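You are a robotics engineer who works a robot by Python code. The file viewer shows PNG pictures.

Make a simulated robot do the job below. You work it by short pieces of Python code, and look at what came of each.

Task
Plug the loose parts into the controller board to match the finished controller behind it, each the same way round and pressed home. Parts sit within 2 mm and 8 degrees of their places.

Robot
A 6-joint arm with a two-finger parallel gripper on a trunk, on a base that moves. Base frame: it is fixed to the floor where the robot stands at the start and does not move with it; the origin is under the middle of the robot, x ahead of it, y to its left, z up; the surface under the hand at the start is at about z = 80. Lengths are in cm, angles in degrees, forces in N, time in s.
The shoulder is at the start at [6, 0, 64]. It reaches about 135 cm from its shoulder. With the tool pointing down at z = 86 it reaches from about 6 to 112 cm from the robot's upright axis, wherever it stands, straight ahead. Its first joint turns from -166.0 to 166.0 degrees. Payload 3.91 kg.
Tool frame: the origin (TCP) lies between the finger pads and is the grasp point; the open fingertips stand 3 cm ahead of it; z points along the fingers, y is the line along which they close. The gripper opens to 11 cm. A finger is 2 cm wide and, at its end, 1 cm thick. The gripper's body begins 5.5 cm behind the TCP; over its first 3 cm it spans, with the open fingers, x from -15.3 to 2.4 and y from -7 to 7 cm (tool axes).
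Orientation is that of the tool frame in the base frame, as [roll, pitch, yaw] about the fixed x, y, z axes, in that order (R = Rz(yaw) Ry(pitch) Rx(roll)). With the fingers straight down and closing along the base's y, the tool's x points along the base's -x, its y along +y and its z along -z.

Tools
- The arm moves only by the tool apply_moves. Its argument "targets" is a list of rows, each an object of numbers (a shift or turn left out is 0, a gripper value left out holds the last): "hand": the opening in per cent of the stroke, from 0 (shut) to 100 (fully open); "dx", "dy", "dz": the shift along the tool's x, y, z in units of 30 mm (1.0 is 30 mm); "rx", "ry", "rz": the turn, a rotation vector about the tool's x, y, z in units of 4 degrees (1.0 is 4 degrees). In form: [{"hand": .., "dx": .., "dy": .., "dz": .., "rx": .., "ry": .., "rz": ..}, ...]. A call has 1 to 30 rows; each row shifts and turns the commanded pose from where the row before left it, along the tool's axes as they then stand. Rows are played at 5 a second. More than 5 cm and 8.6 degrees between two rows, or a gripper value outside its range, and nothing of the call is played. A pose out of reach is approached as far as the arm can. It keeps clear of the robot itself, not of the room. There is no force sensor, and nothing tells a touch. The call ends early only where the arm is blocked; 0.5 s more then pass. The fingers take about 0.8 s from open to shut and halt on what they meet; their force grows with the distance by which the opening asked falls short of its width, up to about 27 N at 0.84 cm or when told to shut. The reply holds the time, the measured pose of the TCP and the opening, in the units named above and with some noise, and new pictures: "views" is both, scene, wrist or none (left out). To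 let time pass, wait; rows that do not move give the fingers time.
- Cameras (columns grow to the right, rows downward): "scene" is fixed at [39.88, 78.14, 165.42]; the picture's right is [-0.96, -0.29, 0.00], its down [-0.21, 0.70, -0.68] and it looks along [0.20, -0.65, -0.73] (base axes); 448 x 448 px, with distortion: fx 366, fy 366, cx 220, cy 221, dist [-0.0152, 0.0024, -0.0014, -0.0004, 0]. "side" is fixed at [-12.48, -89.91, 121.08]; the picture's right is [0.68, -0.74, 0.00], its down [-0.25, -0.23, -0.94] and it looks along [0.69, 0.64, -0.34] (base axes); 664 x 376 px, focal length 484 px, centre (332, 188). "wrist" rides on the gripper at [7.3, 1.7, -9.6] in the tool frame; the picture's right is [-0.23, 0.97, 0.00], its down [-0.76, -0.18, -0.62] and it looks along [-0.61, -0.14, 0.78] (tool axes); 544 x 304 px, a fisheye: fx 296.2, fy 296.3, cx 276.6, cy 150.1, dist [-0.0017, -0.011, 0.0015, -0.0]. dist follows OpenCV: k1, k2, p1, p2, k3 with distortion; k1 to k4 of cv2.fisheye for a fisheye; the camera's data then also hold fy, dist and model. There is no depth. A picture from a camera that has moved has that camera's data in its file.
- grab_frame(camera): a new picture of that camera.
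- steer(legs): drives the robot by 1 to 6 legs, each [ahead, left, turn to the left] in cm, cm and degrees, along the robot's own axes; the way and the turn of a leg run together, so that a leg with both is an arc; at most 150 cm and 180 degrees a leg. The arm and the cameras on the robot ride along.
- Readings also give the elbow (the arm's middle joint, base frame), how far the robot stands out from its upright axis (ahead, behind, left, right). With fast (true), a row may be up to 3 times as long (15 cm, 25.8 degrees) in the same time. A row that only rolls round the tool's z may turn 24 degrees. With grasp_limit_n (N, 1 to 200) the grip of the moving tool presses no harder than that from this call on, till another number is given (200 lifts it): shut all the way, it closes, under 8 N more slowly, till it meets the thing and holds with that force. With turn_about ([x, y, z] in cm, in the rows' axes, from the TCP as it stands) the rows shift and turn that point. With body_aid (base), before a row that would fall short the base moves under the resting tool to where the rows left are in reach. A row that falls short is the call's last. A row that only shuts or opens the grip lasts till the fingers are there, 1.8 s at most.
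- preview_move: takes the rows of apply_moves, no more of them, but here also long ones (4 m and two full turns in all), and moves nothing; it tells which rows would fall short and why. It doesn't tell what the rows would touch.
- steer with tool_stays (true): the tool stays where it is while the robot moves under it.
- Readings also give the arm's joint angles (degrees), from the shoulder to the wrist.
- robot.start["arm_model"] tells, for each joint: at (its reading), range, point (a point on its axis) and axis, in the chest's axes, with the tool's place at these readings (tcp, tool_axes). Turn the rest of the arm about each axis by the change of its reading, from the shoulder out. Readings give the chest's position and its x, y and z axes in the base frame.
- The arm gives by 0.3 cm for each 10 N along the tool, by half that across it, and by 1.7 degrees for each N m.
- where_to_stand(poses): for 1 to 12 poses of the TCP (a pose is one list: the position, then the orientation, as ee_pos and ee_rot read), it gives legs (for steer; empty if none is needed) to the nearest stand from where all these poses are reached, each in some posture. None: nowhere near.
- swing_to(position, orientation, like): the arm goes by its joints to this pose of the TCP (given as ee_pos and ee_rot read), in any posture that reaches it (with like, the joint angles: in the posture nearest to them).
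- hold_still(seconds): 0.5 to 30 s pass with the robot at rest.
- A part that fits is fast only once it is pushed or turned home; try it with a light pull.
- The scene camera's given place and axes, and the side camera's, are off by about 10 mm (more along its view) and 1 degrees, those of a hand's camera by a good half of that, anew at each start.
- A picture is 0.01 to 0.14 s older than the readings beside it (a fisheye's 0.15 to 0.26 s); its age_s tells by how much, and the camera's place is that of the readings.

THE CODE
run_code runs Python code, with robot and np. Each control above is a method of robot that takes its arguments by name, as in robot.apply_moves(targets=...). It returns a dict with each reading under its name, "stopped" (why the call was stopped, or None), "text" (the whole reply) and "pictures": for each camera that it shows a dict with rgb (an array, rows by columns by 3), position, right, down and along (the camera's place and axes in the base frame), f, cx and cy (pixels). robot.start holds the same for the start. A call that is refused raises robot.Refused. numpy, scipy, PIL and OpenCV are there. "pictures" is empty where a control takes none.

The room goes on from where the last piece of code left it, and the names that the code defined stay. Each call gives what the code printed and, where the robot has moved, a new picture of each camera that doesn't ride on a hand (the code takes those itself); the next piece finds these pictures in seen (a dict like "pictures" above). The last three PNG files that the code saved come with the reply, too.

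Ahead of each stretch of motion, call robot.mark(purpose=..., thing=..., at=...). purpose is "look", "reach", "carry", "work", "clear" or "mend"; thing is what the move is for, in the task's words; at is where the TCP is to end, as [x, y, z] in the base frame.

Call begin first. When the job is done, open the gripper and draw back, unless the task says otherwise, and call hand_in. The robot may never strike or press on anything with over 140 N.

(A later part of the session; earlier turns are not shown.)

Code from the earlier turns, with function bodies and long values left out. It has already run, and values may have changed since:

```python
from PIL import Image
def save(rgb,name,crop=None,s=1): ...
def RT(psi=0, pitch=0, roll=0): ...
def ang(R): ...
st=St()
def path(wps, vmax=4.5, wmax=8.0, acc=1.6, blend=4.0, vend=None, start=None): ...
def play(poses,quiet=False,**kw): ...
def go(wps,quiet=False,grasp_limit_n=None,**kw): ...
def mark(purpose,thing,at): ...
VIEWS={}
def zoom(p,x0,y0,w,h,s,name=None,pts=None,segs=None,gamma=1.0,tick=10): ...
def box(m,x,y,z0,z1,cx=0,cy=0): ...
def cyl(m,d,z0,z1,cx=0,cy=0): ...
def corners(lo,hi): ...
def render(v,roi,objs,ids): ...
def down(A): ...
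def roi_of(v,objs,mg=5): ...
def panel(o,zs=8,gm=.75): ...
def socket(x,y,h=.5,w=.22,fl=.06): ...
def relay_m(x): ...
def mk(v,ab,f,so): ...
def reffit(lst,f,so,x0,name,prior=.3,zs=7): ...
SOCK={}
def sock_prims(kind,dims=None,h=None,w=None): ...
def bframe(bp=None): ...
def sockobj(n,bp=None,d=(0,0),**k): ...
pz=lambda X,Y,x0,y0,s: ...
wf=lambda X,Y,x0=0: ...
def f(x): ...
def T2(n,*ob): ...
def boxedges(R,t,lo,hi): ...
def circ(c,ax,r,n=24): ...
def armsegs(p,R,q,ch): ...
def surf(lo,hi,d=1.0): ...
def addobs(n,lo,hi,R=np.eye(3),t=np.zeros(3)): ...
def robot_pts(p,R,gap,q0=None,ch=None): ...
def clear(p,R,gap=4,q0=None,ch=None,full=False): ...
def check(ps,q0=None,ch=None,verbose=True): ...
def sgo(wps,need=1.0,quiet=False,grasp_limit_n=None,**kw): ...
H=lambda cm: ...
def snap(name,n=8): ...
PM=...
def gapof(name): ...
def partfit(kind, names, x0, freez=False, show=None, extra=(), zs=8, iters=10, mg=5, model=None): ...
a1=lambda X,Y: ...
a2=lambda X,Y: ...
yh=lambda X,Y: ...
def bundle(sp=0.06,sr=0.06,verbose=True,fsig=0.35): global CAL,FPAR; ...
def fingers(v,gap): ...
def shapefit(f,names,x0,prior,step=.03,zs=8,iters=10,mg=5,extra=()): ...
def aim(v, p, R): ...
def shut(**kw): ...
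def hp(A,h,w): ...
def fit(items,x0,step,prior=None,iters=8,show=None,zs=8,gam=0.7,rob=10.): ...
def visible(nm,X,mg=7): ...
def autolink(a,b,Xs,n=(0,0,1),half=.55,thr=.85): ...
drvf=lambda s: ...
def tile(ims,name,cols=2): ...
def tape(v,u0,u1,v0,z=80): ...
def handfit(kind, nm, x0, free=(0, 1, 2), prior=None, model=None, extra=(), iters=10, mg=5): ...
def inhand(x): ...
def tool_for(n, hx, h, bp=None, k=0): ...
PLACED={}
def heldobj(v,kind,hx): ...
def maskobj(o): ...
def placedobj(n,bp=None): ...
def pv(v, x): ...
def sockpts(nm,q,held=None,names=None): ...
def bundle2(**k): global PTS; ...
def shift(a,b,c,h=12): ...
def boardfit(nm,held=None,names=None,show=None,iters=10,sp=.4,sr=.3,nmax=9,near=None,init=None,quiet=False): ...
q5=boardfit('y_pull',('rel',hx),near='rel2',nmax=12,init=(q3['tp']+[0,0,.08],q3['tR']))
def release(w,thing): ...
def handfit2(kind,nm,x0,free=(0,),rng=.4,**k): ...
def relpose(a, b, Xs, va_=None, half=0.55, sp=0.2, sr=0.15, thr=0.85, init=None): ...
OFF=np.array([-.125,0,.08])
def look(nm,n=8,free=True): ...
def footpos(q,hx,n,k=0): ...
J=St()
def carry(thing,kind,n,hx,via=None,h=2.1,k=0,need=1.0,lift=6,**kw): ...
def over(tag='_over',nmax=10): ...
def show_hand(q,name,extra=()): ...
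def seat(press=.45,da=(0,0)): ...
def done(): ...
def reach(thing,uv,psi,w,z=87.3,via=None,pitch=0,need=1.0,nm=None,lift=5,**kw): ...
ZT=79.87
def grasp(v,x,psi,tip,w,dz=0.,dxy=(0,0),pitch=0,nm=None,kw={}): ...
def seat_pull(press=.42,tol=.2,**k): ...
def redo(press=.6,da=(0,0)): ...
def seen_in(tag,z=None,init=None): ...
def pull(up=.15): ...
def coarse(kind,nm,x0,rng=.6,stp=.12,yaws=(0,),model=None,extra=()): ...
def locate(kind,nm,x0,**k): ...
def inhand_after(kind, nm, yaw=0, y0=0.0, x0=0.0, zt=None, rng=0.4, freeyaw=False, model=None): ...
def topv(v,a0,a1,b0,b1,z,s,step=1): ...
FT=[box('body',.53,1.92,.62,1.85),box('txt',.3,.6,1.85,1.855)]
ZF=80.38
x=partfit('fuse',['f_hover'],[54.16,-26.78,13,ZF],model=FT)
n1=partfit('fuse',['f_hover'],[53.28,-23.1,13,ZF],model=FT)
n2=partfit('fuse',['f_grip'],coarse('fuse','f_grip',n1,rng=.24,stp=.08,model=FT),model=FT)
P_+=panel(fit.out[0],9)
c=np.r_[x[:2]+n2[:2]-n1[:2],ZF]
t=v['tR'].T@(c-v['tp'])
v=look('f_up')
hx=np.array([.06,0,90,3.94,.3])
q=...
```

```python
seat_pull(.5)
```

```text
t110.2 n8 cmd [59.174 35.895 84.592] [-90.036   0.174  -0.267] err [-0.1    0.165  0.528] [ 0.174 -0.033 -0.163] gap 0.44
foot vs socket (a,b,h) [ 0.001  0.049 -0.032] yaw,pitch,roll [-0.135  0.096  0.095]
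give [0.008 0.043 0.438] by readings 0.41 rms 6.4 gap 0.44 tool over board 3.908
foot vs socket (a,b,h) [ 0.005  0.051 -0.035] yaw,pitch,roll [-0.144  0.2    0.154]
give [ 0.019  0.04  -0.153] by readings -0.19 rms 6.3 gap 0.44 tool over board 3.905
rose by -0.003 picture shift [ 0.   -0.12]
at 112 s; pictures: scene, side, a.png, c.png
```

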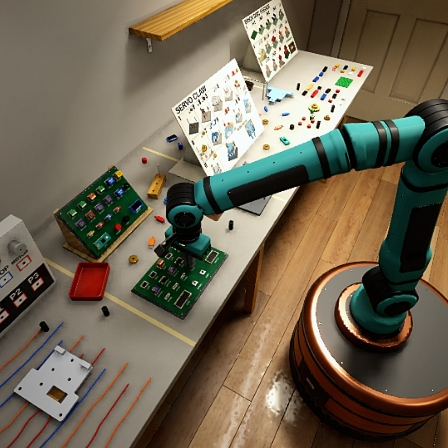

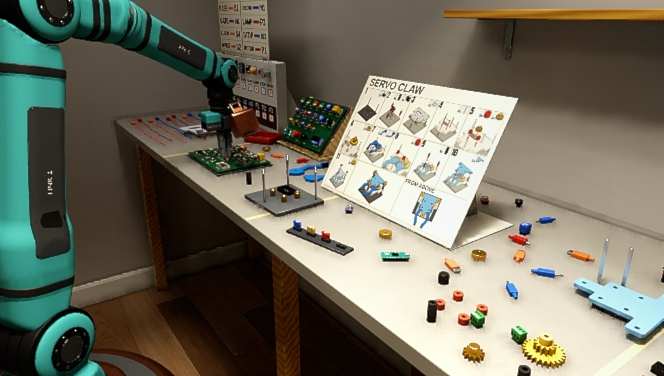

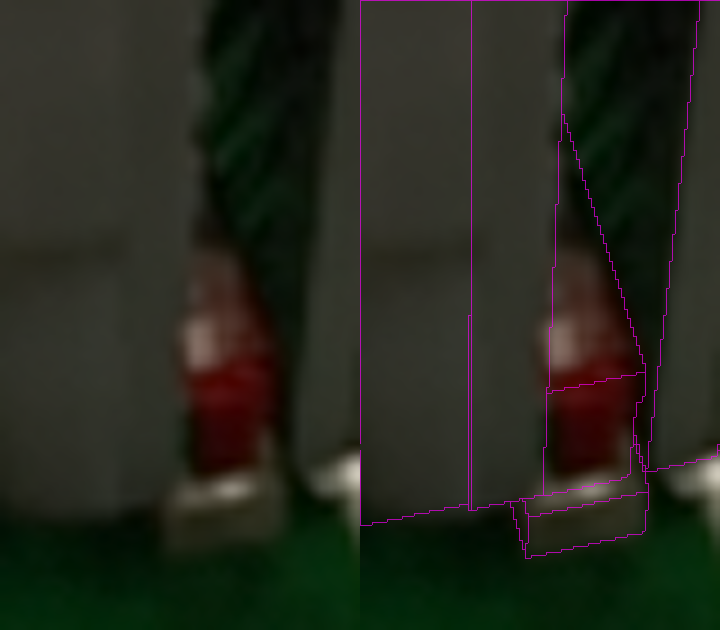

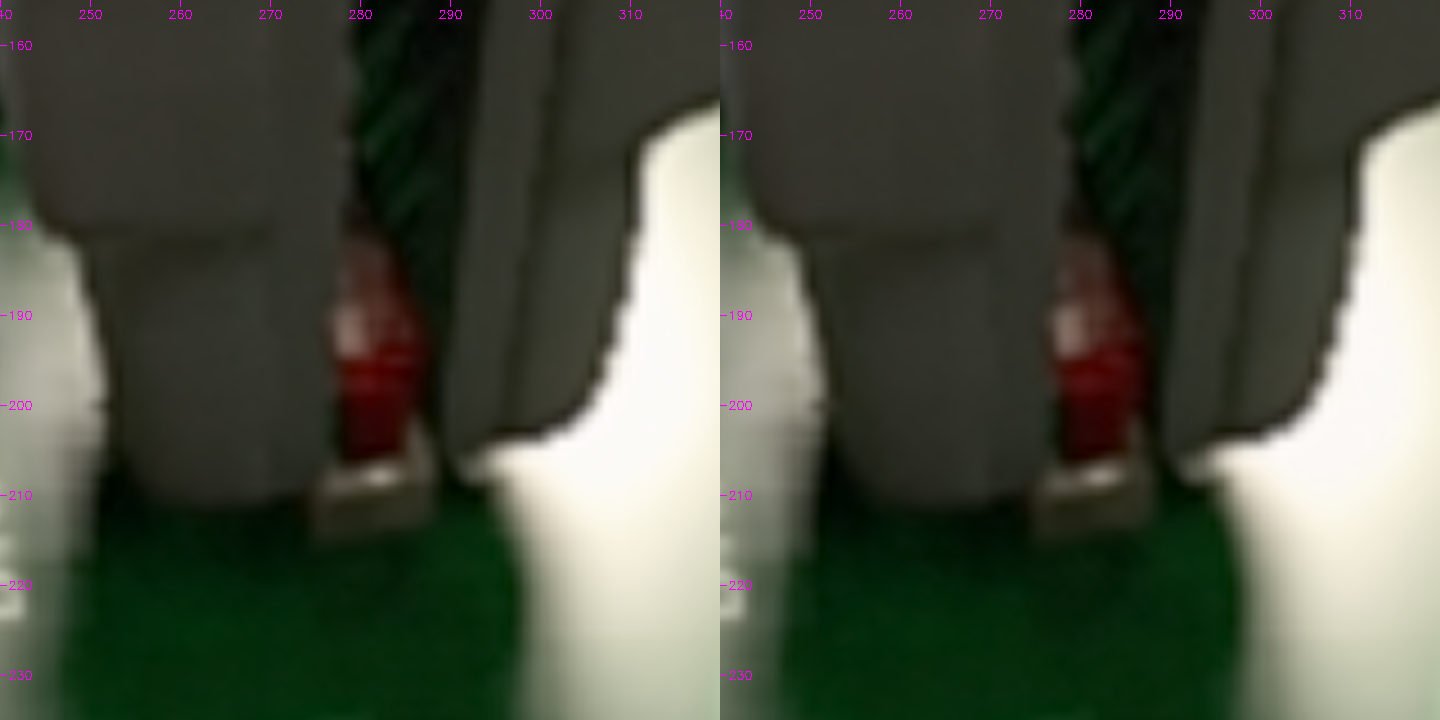

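```python
done()
def to_rack(thing,uv,nm):
    return reach(thing,uv,-76.7,2.2,z=87.8,via=[(st.p+[0,0,4],None),((57,12,94),RT(-85)),((53,-7,94),RT(-78))],nm=nm,blend=6)
v=to_rack('blue 15 A fuse',(51.53,-15.76),'fb_hover');save(v['rgb'],'a.png',None,3)
x=locate('fuse','fb_hover',[51.53,-15.76,13.3,ZF],rng=.3,stp=.1,model=FT)
```

```text
rows 18 nearest [(2.2, 'finger', 'pin2', 10), (4.8, 'finger', 'pin0', 8), (6.9, 'finger', 'pin8', 5)] joint margin 28 ik 0.00
t117.6 n18 cmd [ 51.655 -15.76   87.72 ] [-76.7  -0.    0. ] err [-0.164  0.052  0.13 ] [0.126 0.338 0.001] gap 2.11
fuse [ 51.594 -15.702  12.245  80.38 ] sd [0.006 0.012 0.459] rms 7.2
at 118 s; pictures: scene, side, a.png, b.png
```

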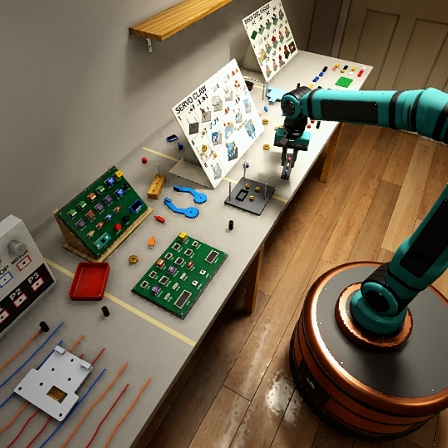

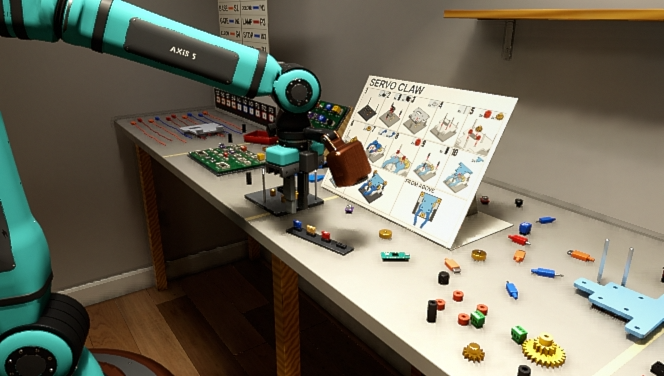

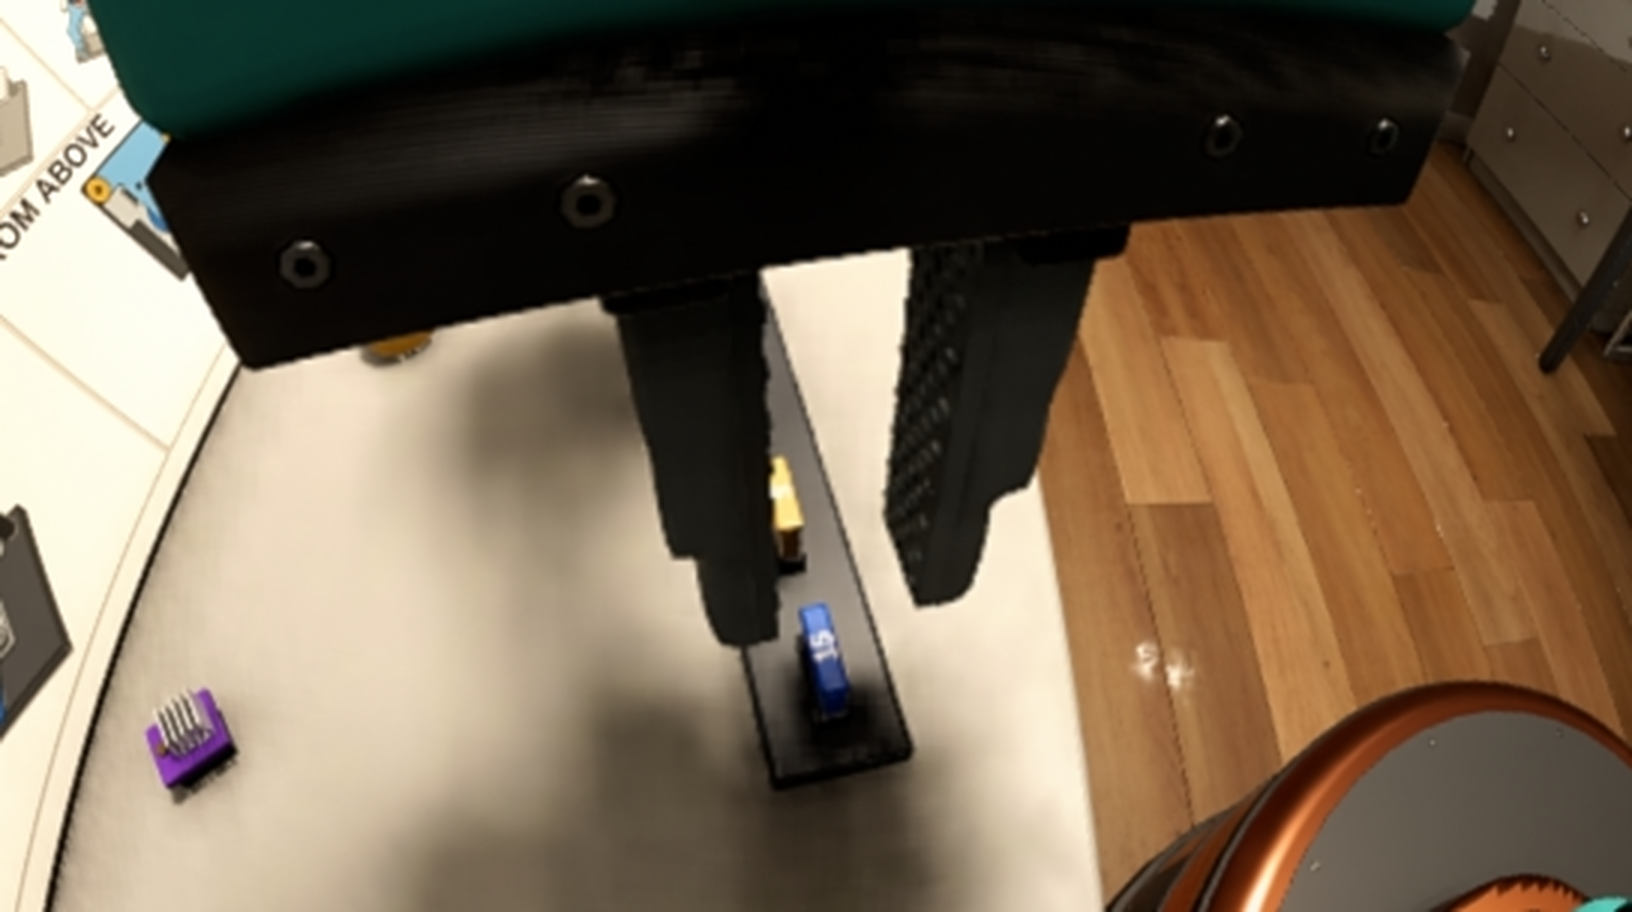

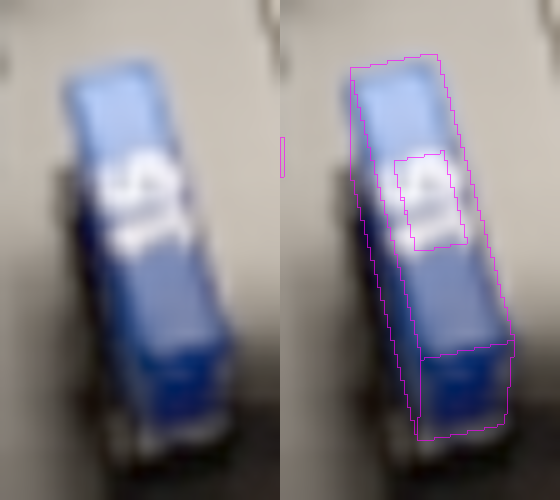

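```python
def fuse_run(v,x,thing,n,nm):
    v=grasp(v,x,-76.8,ZF-ZT+.95,1.6,nm=nm);assert abs(st.last['finger_gap']-.44)<.08
    h=np.array([.06,0,90,v['tp'][2]-ZF-.04,ang(st.R)[1]]);print(h)
    J.thing,J.kind,J.n,J.hx,J.k=thing,'fuse',n,h,0
    p,R=tool_for(n,h,2.1);p=p-OFF;mark('carry',thing,p-[0,0,2.1])
    s0=st.p.copy();a=[(s0+[0,0,z],st.R,0) for z in(.25,.7,1.4)]
    b=path([(s0+[0,0,6],None),((53.5,-9,95.3),RT(-80)),((58,14,95.3),RT(-88)),(p+[0,0,3],R),(p,R)],blend=6,vend=.8,start=a[-1])
    d,jm,e=check(a+b);assert d>1.5;play(a+b);q=over()
    tile([zoom(VIEWS[k],266,175,36,45,11,gamma=.55) for k in('f_grip',nm,'fuse4_over',n+'_over')],'c.png',cols=4)
fuse_run(v,x,'blue 15 A fuse','fuse3','fb_grip')
```

```text
t120.0 n1 cmd [ 51.729 -15.702  84.251] [-76.78    0.032  -0.351] err [-0.071  0.122  0.269] [-0.1    0.132 -0.02 ] gap 0.45
[ 0.06   0.    90.     3.95   0.032]
rows 22 nearest [(3.5, 'finger', 'pin2', 8), (5.5, 'finger', 'pin0', 10), (6.9, 'cam', 'pin2', 0)] joint margin 25 ik 0.00
t126.3 n22 cmd [59.158 39.633 87.216] [-90.149   0.032   0.   ] err [-0.247  0.175  0.124] [-0.067  0.1    0.149] gap 0.45
board 10 [ 0.045  0.057 -0.003 -0.164 -0.021  0.139] sd [0.002 0.003 0.002 0.017 0.018 0.011] rms 6.9
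gap 0.45 seen-cmd [-0.096  0.066  0.075]
foot vs socket (a,b,h) [0.025 0.059 2.095] yaw,pitch,roll [ 0.254  0.059 -0.102]
at 127 s; pictures: scene, side, b.png, a.png, c.png
```

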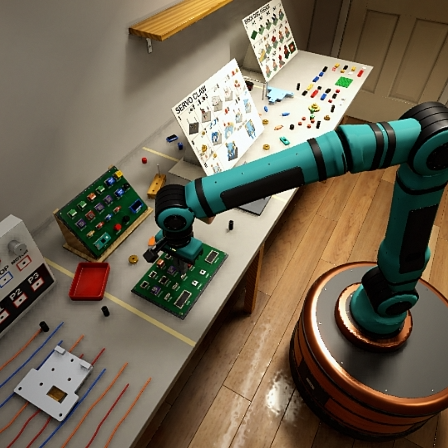

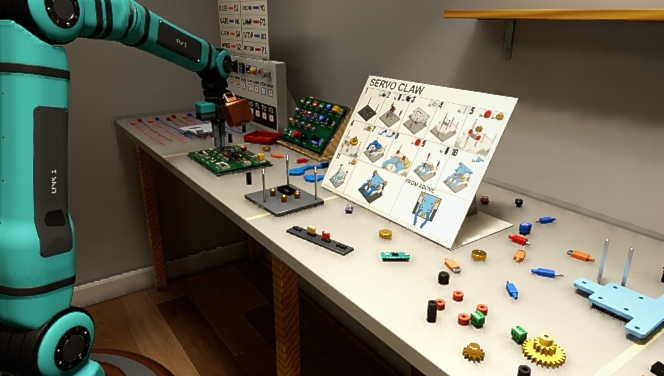

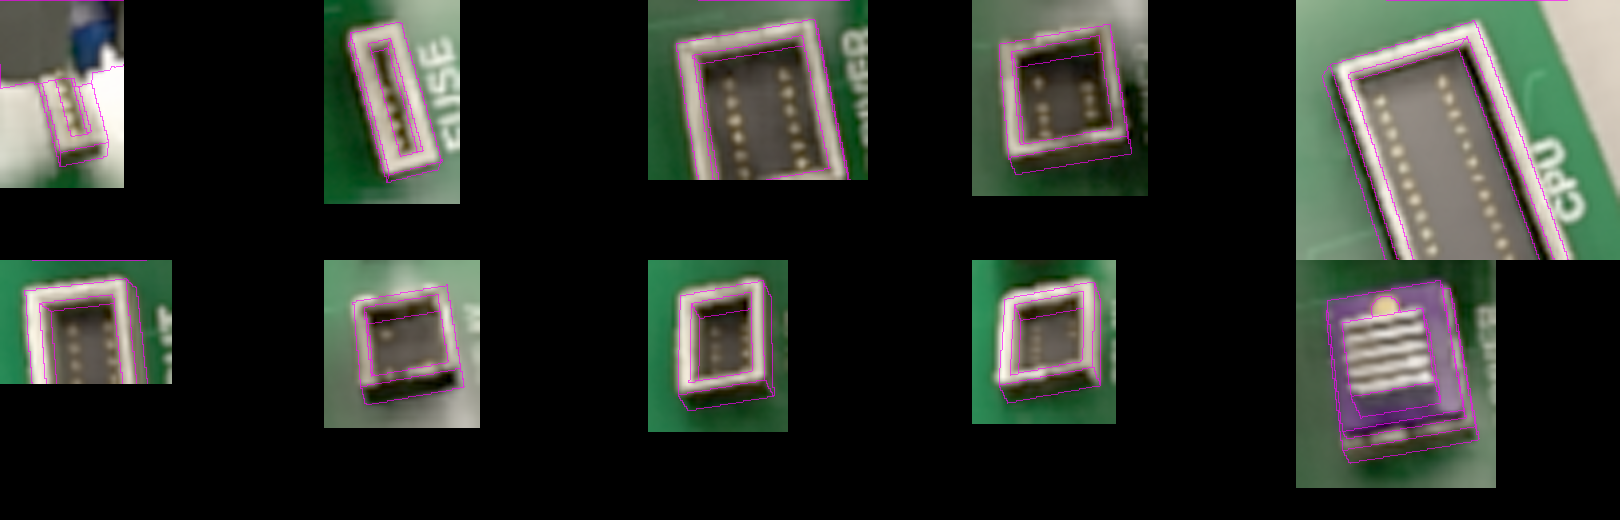

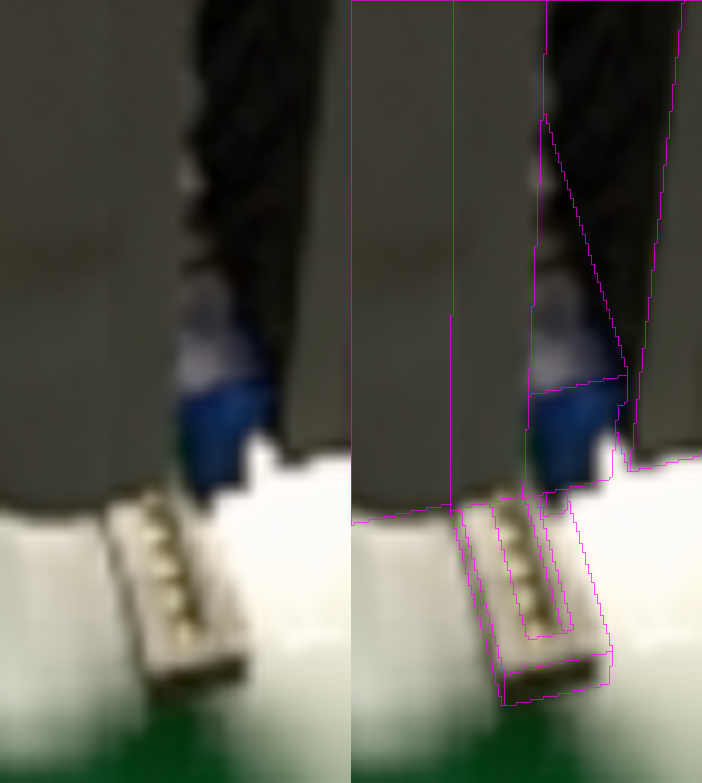

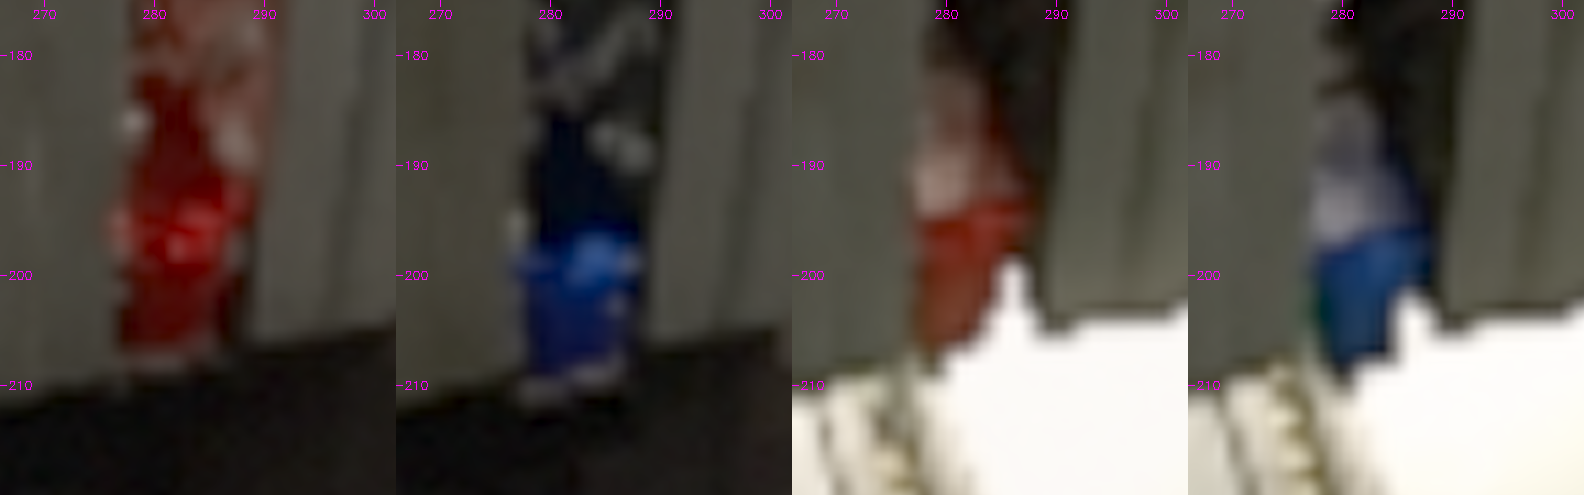

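```python
J.hx[0]=-.03;J.hx[3]=3.93
seat_pull(.5)
```

```text
t128.6 n8 cmd [59.129 39.478 84.632] [-90.402  -0.07   -0.059] err [-0.179  0.195  0.678] [ 0.029 -0.142 -0.098] gap 0.45
foot vs socket (a,b,h) [ 0.004  0.035 -0.012] yaw,pitch,roll [-0.346  0.077 -0.139]
give [0.009 0.044 0.458] by readings 0.50 rms 6.9 gap 0.45 tool over board 3.918
foot vs socket (a,b,h) [ 0.003  0.032 -0.059] yaw,pitch,roll [-0.341 -0.06  -0.247]
give [-0.001  0.049 -0.197] by readings -0.07 rms 6.9 gap 0.45 tool over board 3.872
rose by -0.047 picture shift [-0.25 -0.12]
at 130 s; pictures: scene, side, a.png, c.png
```

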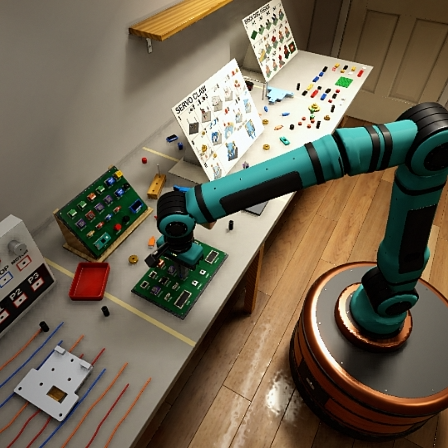

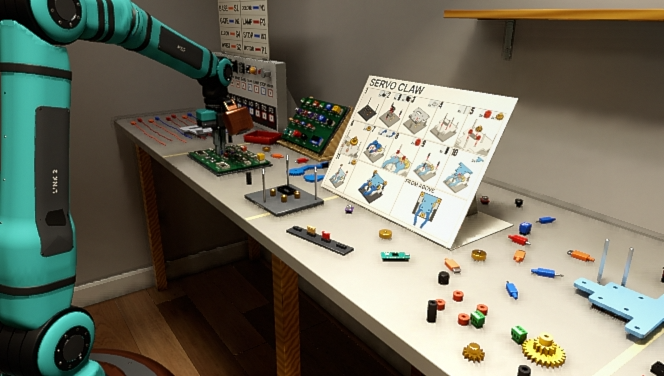

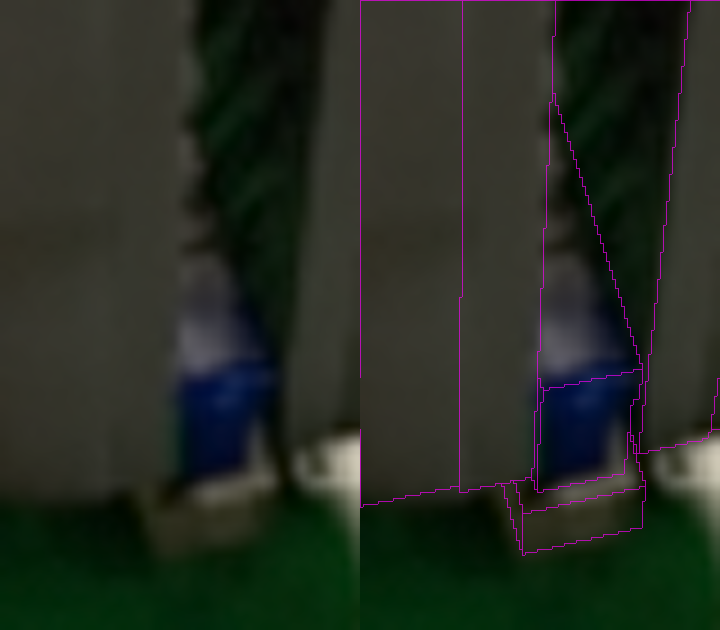

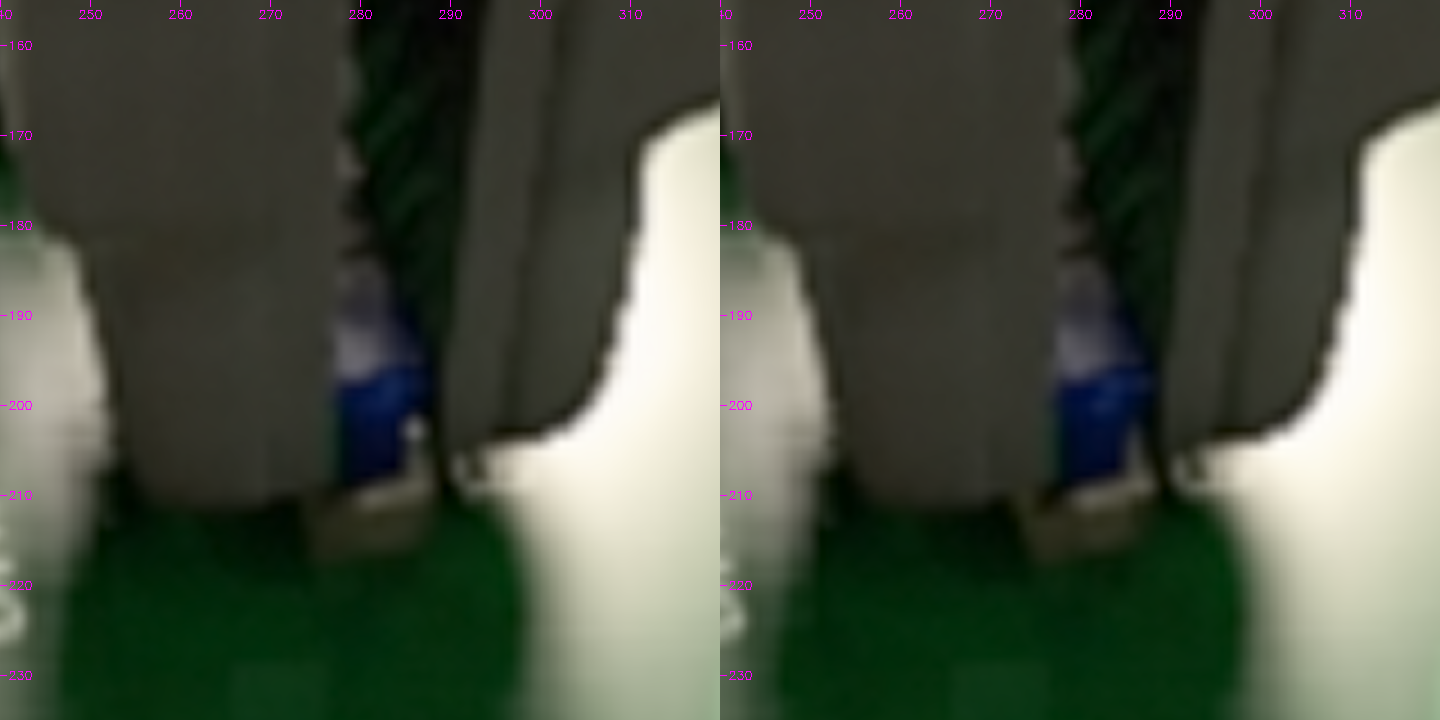

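```python
done()
v=to_rack('red 10 A fuse',(53.3,-23.1),'fr_hover')
x=locate('fuse','fr_hover',[53.3,-23.1,13.3,ZF],rng=.3,stp=.1,model=FT);Pz=zoom(v,240,180,90,124,7,gamma=.8)
assert np.hypot(x[0]-53.3,x[1]+23.1)<.25
fuse_run(v,x,'red 10 A fuse','fuse2','fr_grip');Image.fromarray(Pz).save('b.png')
```

```text
rows 20 nearest [(2.2, 'finger', 'pin2', 10), (4.8, 'finger', 'pin0', 8), (7.2, 'finger', 'pin8', 6)] joint margin 32 ik 0.00
t136.2 n20 cmd [ 53.425 -23.1    87.72 ] [-76.7  -0.    0. ] err [-0.196  0.033  0.23 ] [-0.069  0.292 -0.2  ] gap 2.2
fuse [ 53.31  -23.018  12.111  80.38 ] sd [0.006 0.011 0.603] rms 6.5
t138.6 n1 cmd [ 53.424 -23.009  84.229] [-76.675  -0.065  -0.335] err [0.027 0.101 0.091] [-0.02   0.236 -0.125] gap 0.46
[ 0.06   0.    90.     3.969 -0.065]
rows 24 nearest [(3.7, 'finger', 'pin2', 10), (5.5, 'finger', 'pin0', 12), (7.6, 'finger', 'pin1', 9)] joint margin 29 ik 0.00
t145.1 n24 cmd [59.167 43.327 87.236] [-90.149  -0.065   0.   ] err [-0.137  0.106  0.204] [ 0.135 -0.    -0.051] gap 0.42
board 10 [ 0.027  0.076 -0.023 -0.283 -0.069  0.048] sd [0.002 0.002 0.002 0.017 0.018 0.01 ] rms 7.0
gap 0.42 seen-cmd [-0.117  0.114  0.1  ]
foot vs socket (a,b,h) [0.003 0.093 2.12 ] yaw,pitch,roll [ 0.048  0.057 -0.308]
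at 146 s; pictures: scene, side, a.png, c.png, b.png
```

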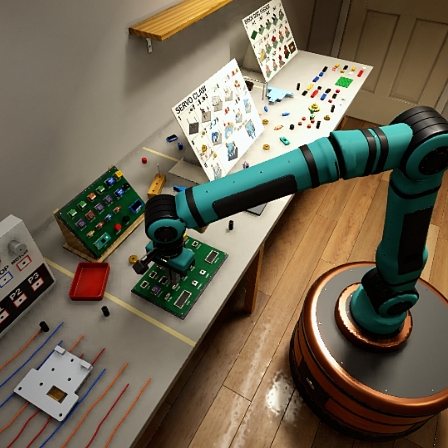

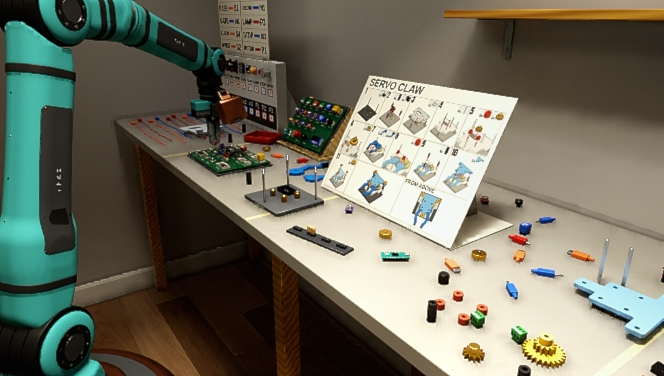

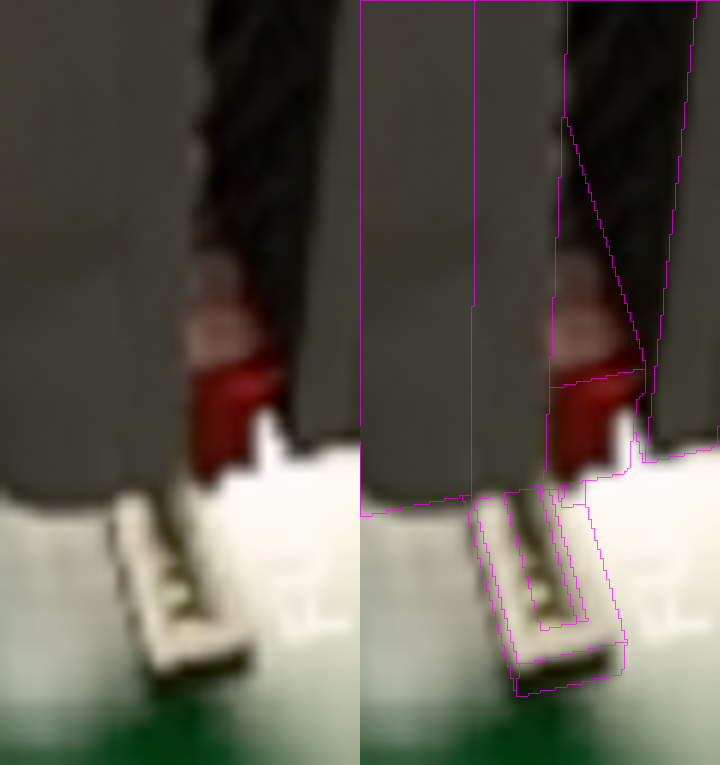

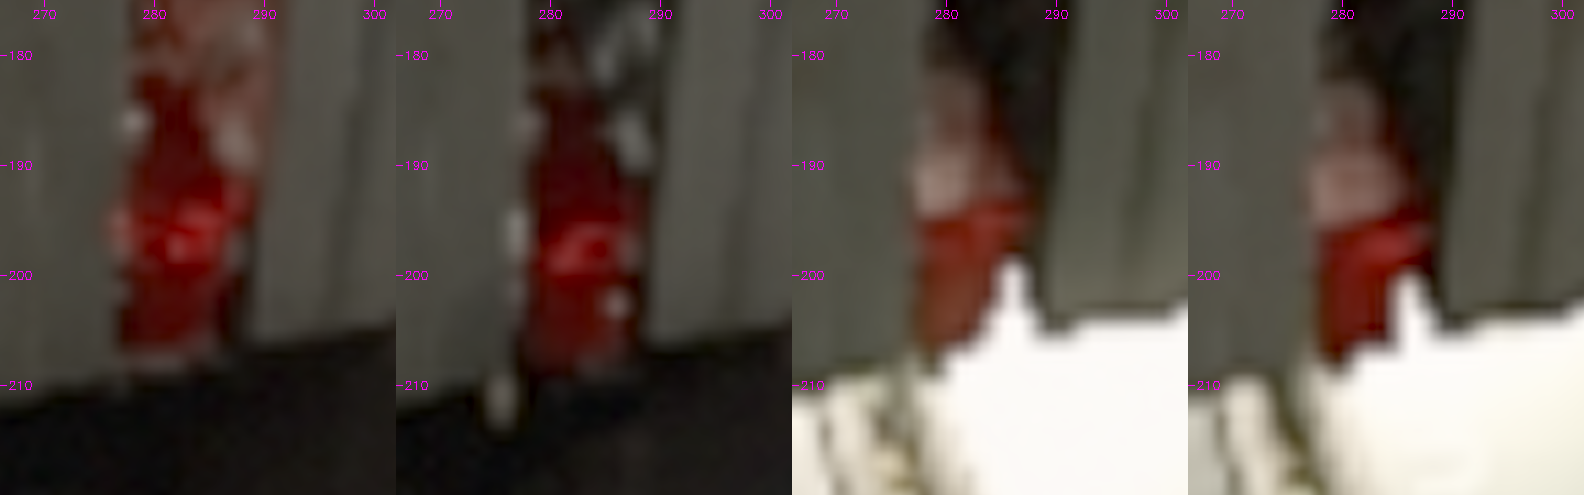

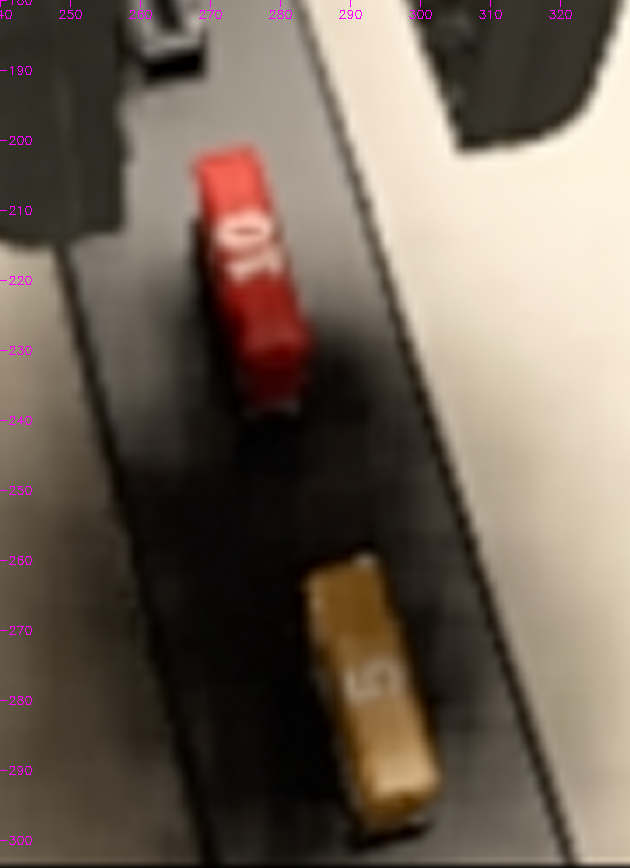

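```python
J.hx[0]=.05;J.hx[3]=3.92
seat_pull(.5)
```

```text
t147.6 n8 cmd [59.16  43.202 84.597] [-90.197  -0.373  -0.057] err [0.036 0.173 0.563] [ 0.027 -0.143  0.096] gap 0.42
foot vs socket (a,b,h) [ 0.026  0.003 -0.125] yaw,pitch,roll [ 0.065 -0.396  0.073]
give [-0.001 -0.002  0.345] by readings 0.45 rms 6.7 gap 0.42 tool over board 3.795
foot vs socket (a,b,h) [ 0.023  0.003 -0.139] yaw,pitch,roll [ 0.111 -0.584  0.07 ]
give [-0.017 -0.002 -0.164] by readings -0.05 rms 6.8 gap 0.42 tool over board 3.780
rose by -0.014 picture shift [0. 0.]
at 149 s; pictures: scene, side, a.png, c.png
```

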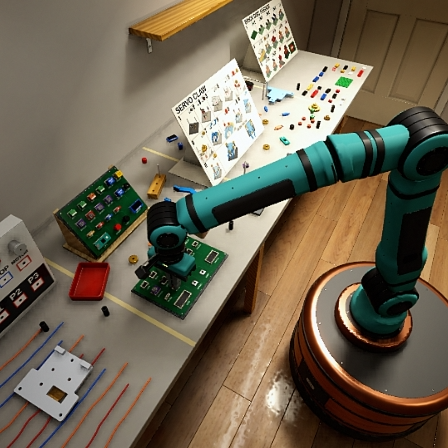

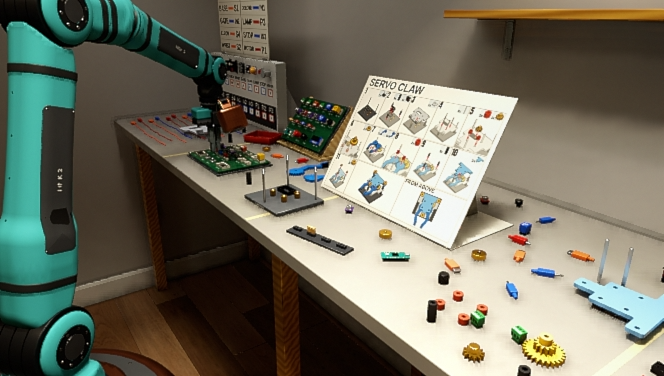

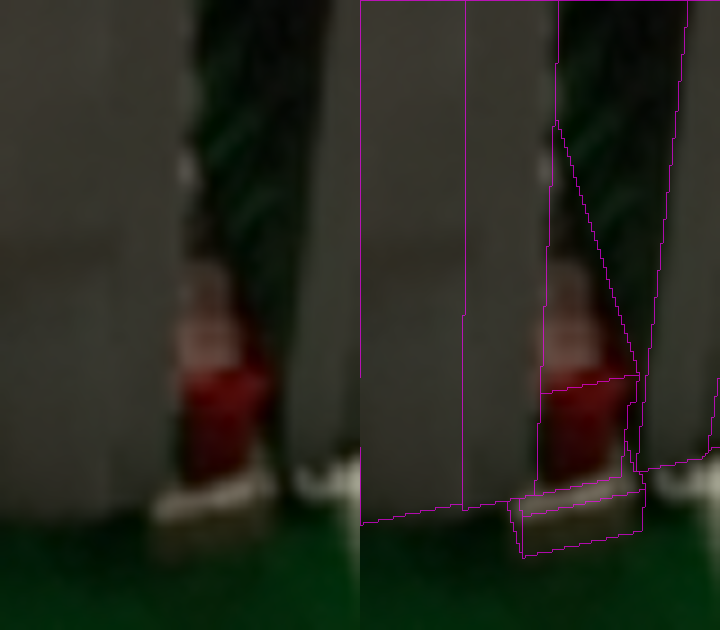

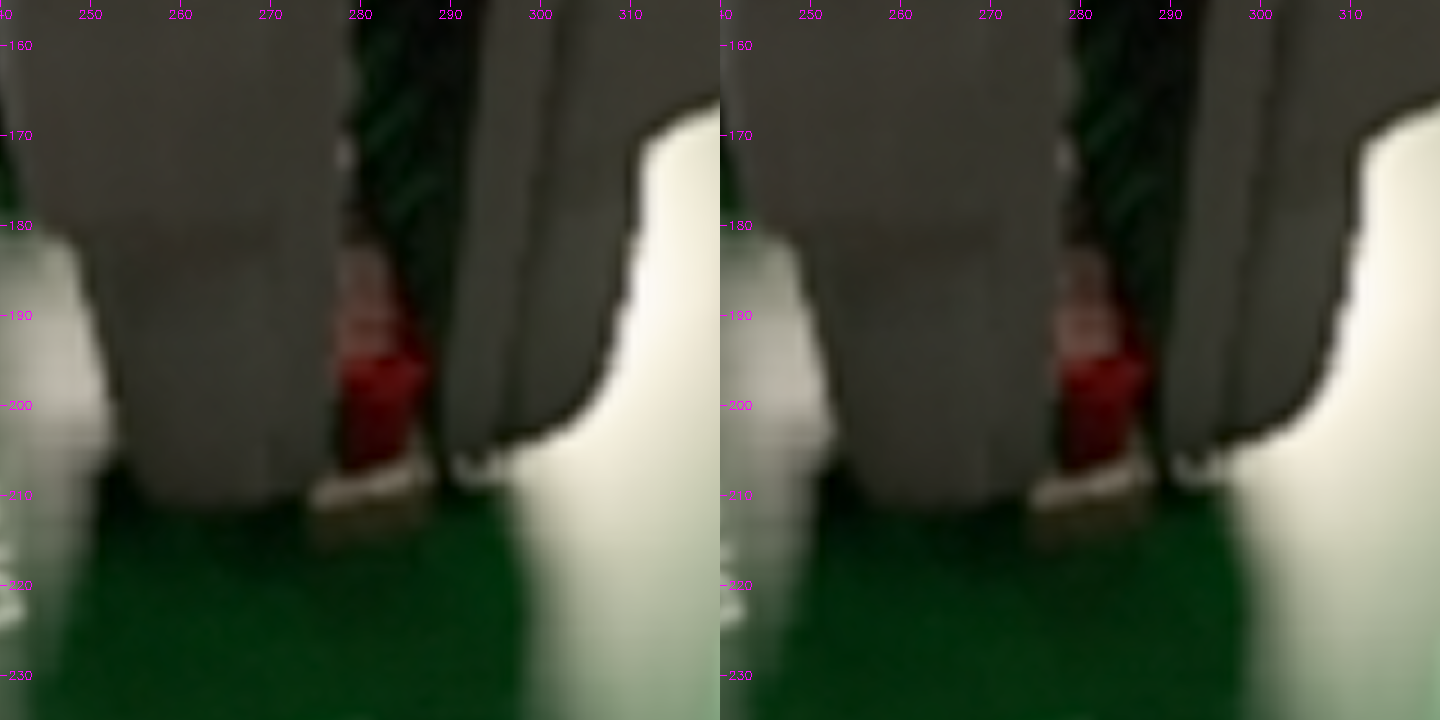

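```python
go([(st.p+[0,0,.12],None)],quiet=True)
v=look('fuse2_pull2',free=False)
print([shift('fuse2_in','fuse2_pull2',c,10) for c in[(215,225),(150,235),(360,255),(290,272),(281,205)]])
print([k for k in VIEWS])
```

```text
[(np.float64(-0.25), np.float64(0.0), 0.99), (np.float64(0.0), np.float64(0.0), 1.0), (np.float64(0.0), np.float64(0.0), 1.0), (np.float64(0.0), np.float64(0.0), 1.0), (np.float64(0.0), np.float64(0.0), 0.97)]
['start', 'A', 'C1', 'C2', 'y_hover', 'y_grip', 'y_over', 'y_in', 'y_in2', 'y_in3', 'y_in4', 'y_pull', 'd2_hover', 'd2_grip', 'drv1_over', 'drv1_in', 'drv1_pull', 'd1_hover', 'd1_grip', 'drv3_over', 'drv3_in', 'drv3_pull', 'drv3_free', 'drv3_regrip', 'o_hover', 'o_grip', 'out3_over', 'out3_in', 'out3_pull', 'f_hover', 'f_grip', 'f_up', 'fuse4_over', 'fuse4_in', 'fuse4_pull', 'fb_hover', 'fb_grip', 'fuse3_over', 'fuse3_in', 'fuse3_pull', 'fr_hover', 'fr_grip', 'fuse2_over', 'fuse2_in', 'fuse2_pull', 'fuse2_pull2']
at 150 s; pictures: scene, side
```

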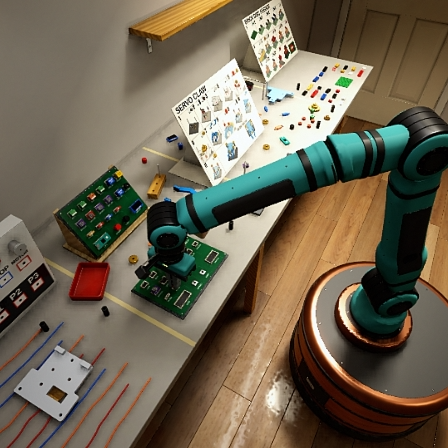

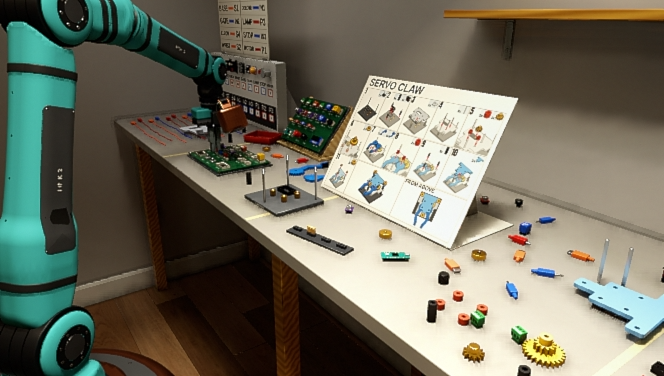

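```python
ORDER=['rel2','drv1','drv3','out3','fuse4','fuse3','fuse2'];KIND=dict(rel2='rel',drv1='drv',drv3='drv',out3='term',fuse4='fuse',fuse3='fuse',fuse2='fuse')
KEEP=dict(PLACED);BV={}
def atstate(k):
    PLACED.clear();PLACED.update({n:(KIND[n],0) for n in ORDER[:k]})
fz=np.array([.06,0,90,3.92,0])
for nm,k,held in[('A',0,None),('y_pull',0,('rel',np.array([-.05,0,0,3.88,0]))),('drv1_over',1,('drv',np.array([-.13,0,0,3.7,0]))),('drv3_over',2,('drv',np.array([.06,0,0,3.6,0]))),('d1_hover',2,None),('out3_over',3,('term',np.array([.12,0,0,3.98,-9.2]))),('fuse4_over',4,('fuse',fz)),('fuse3_over',5,('fuse',fz)),('fuse2_over',6,('fuse',fz)),('fuse2_in',6,('fuse',fz))]:
    atstate(k);init=None
    if nm=='y_pull': init=(q5['tp'],q5['tR'])
    if nm=='fuse2_in': init=(J.qi['tp']+[0,0,.1],J.q['tR'])
    q=boardfit(nm,held,names=[n for n in SOCK if n not in('cpu','disp','speed','grip')],nmax=14,init=init,quiet=True,sp=.3,sr=.15)
    print(nm,q['tp']-VIEWS[nm]['cmd'][0],'rms %.1f'%fit.rms,len(fit.out));BV[nm]=(q,k,held)
PLACED.clear();PLACED.update(KEEP)
def occl(nm):
    q,k,held=BV[nm];R,t=bframe()
    return [maskobj(fingers(q,gapof(nm)))]+([maskobj(heldobj(q,*held))] if held else [])+[maskobj((R,t+R@[*SOCK[n][:2],.03],PM[KIND[n]],'p')) for n in ORDER[:k]]
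def sockrefine(n,nms,f,x0,prior):
    its=[]
    for nm in nms:
        q=BV[nm][0];oc=occl(nm);R,t=bframe()
        fn=lambda x,q=q,oc=oc:(q,[(R,t+R@[x[0],x[1],0],f(x[2:]),'s')]+oc)
        its.append((fn,roi_of(q,fn(np.array(x0))[1][:1],5)))
    x=fit(its,x0,.025,prior=prior,iters=12);print(n,x,fit.sd,'rms %.1f'%fit.rms);return x,[panel(o,5)[1] for o in fit.out]
xc,P_=sockrefine('cpu',['fuse3_over','fuse2_over','fuse2_in','d1_hover','A'],lambda s:socket(s[0],s[1],s[2],s[3]),[-5.42,7.65,2.25,5.15,.5,.2],.2)
kn=lambda s:[box('base',s[0],s[0],0,s[1]),cyl('shaft',s[2],s[1],s[3])]
xs,p=sockrefine('speed',['fuse4_over','fuse3_over','fuse2_over','A'],kn,[-5.45,1.86,1.3,.3,.5,1.2],.25);P_+=p
xg,p=sockrefine('grip',['fuse4_over','fuse3_over','A'],kn,[-5.45,-2.1,1.3,.3,.5,1.2],.25);P_+=p
tile(P_,'a.png',cols=6)
```

```text
A [-0.086 -0.038 -0.039] rms 8.4 14
y_pull [ 0.004 -0.084  0.005] rms 6.5 10
drv1_over [-0.155 -0.016  0.165] rms 7.3 14
drv3_over [-0.176  0.066  0.107] rms 7.1 14
d1_hover [-0.136  0.064  0.168] rms 8.2 3
out3_over [-0.02   0.069  0.103] rms 6.4 12
fuse4_over [-0.151  0.058  0.125] rms 6.9 9
fuse3_over [-0.101  0.079  0.146] rms 6.5 12
fuse2_over [-0.128  0.107  0.181] rms 6.7 12
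fuse2_in [-0.117  0.146  0.571] rms 6.6 9
cpu [-5.498  7.659  2.246  5.071  0.449  0.221] [0.001 0.001 0.002 0.002 0.002 0.001] rms 6.6
speed [-5.512  1.872  1.351  0.353  0.535  1.176] [0.003 0.002 0.003 0.007 0.005 0.012] rms 5.6
grip [-5.516 -2.124  1.36   0.374  0.519  1.176] [0.003 0.003 0.004 0.008 0.007 0.015] rms 5.2
at 150 s; pictures: a.png
```

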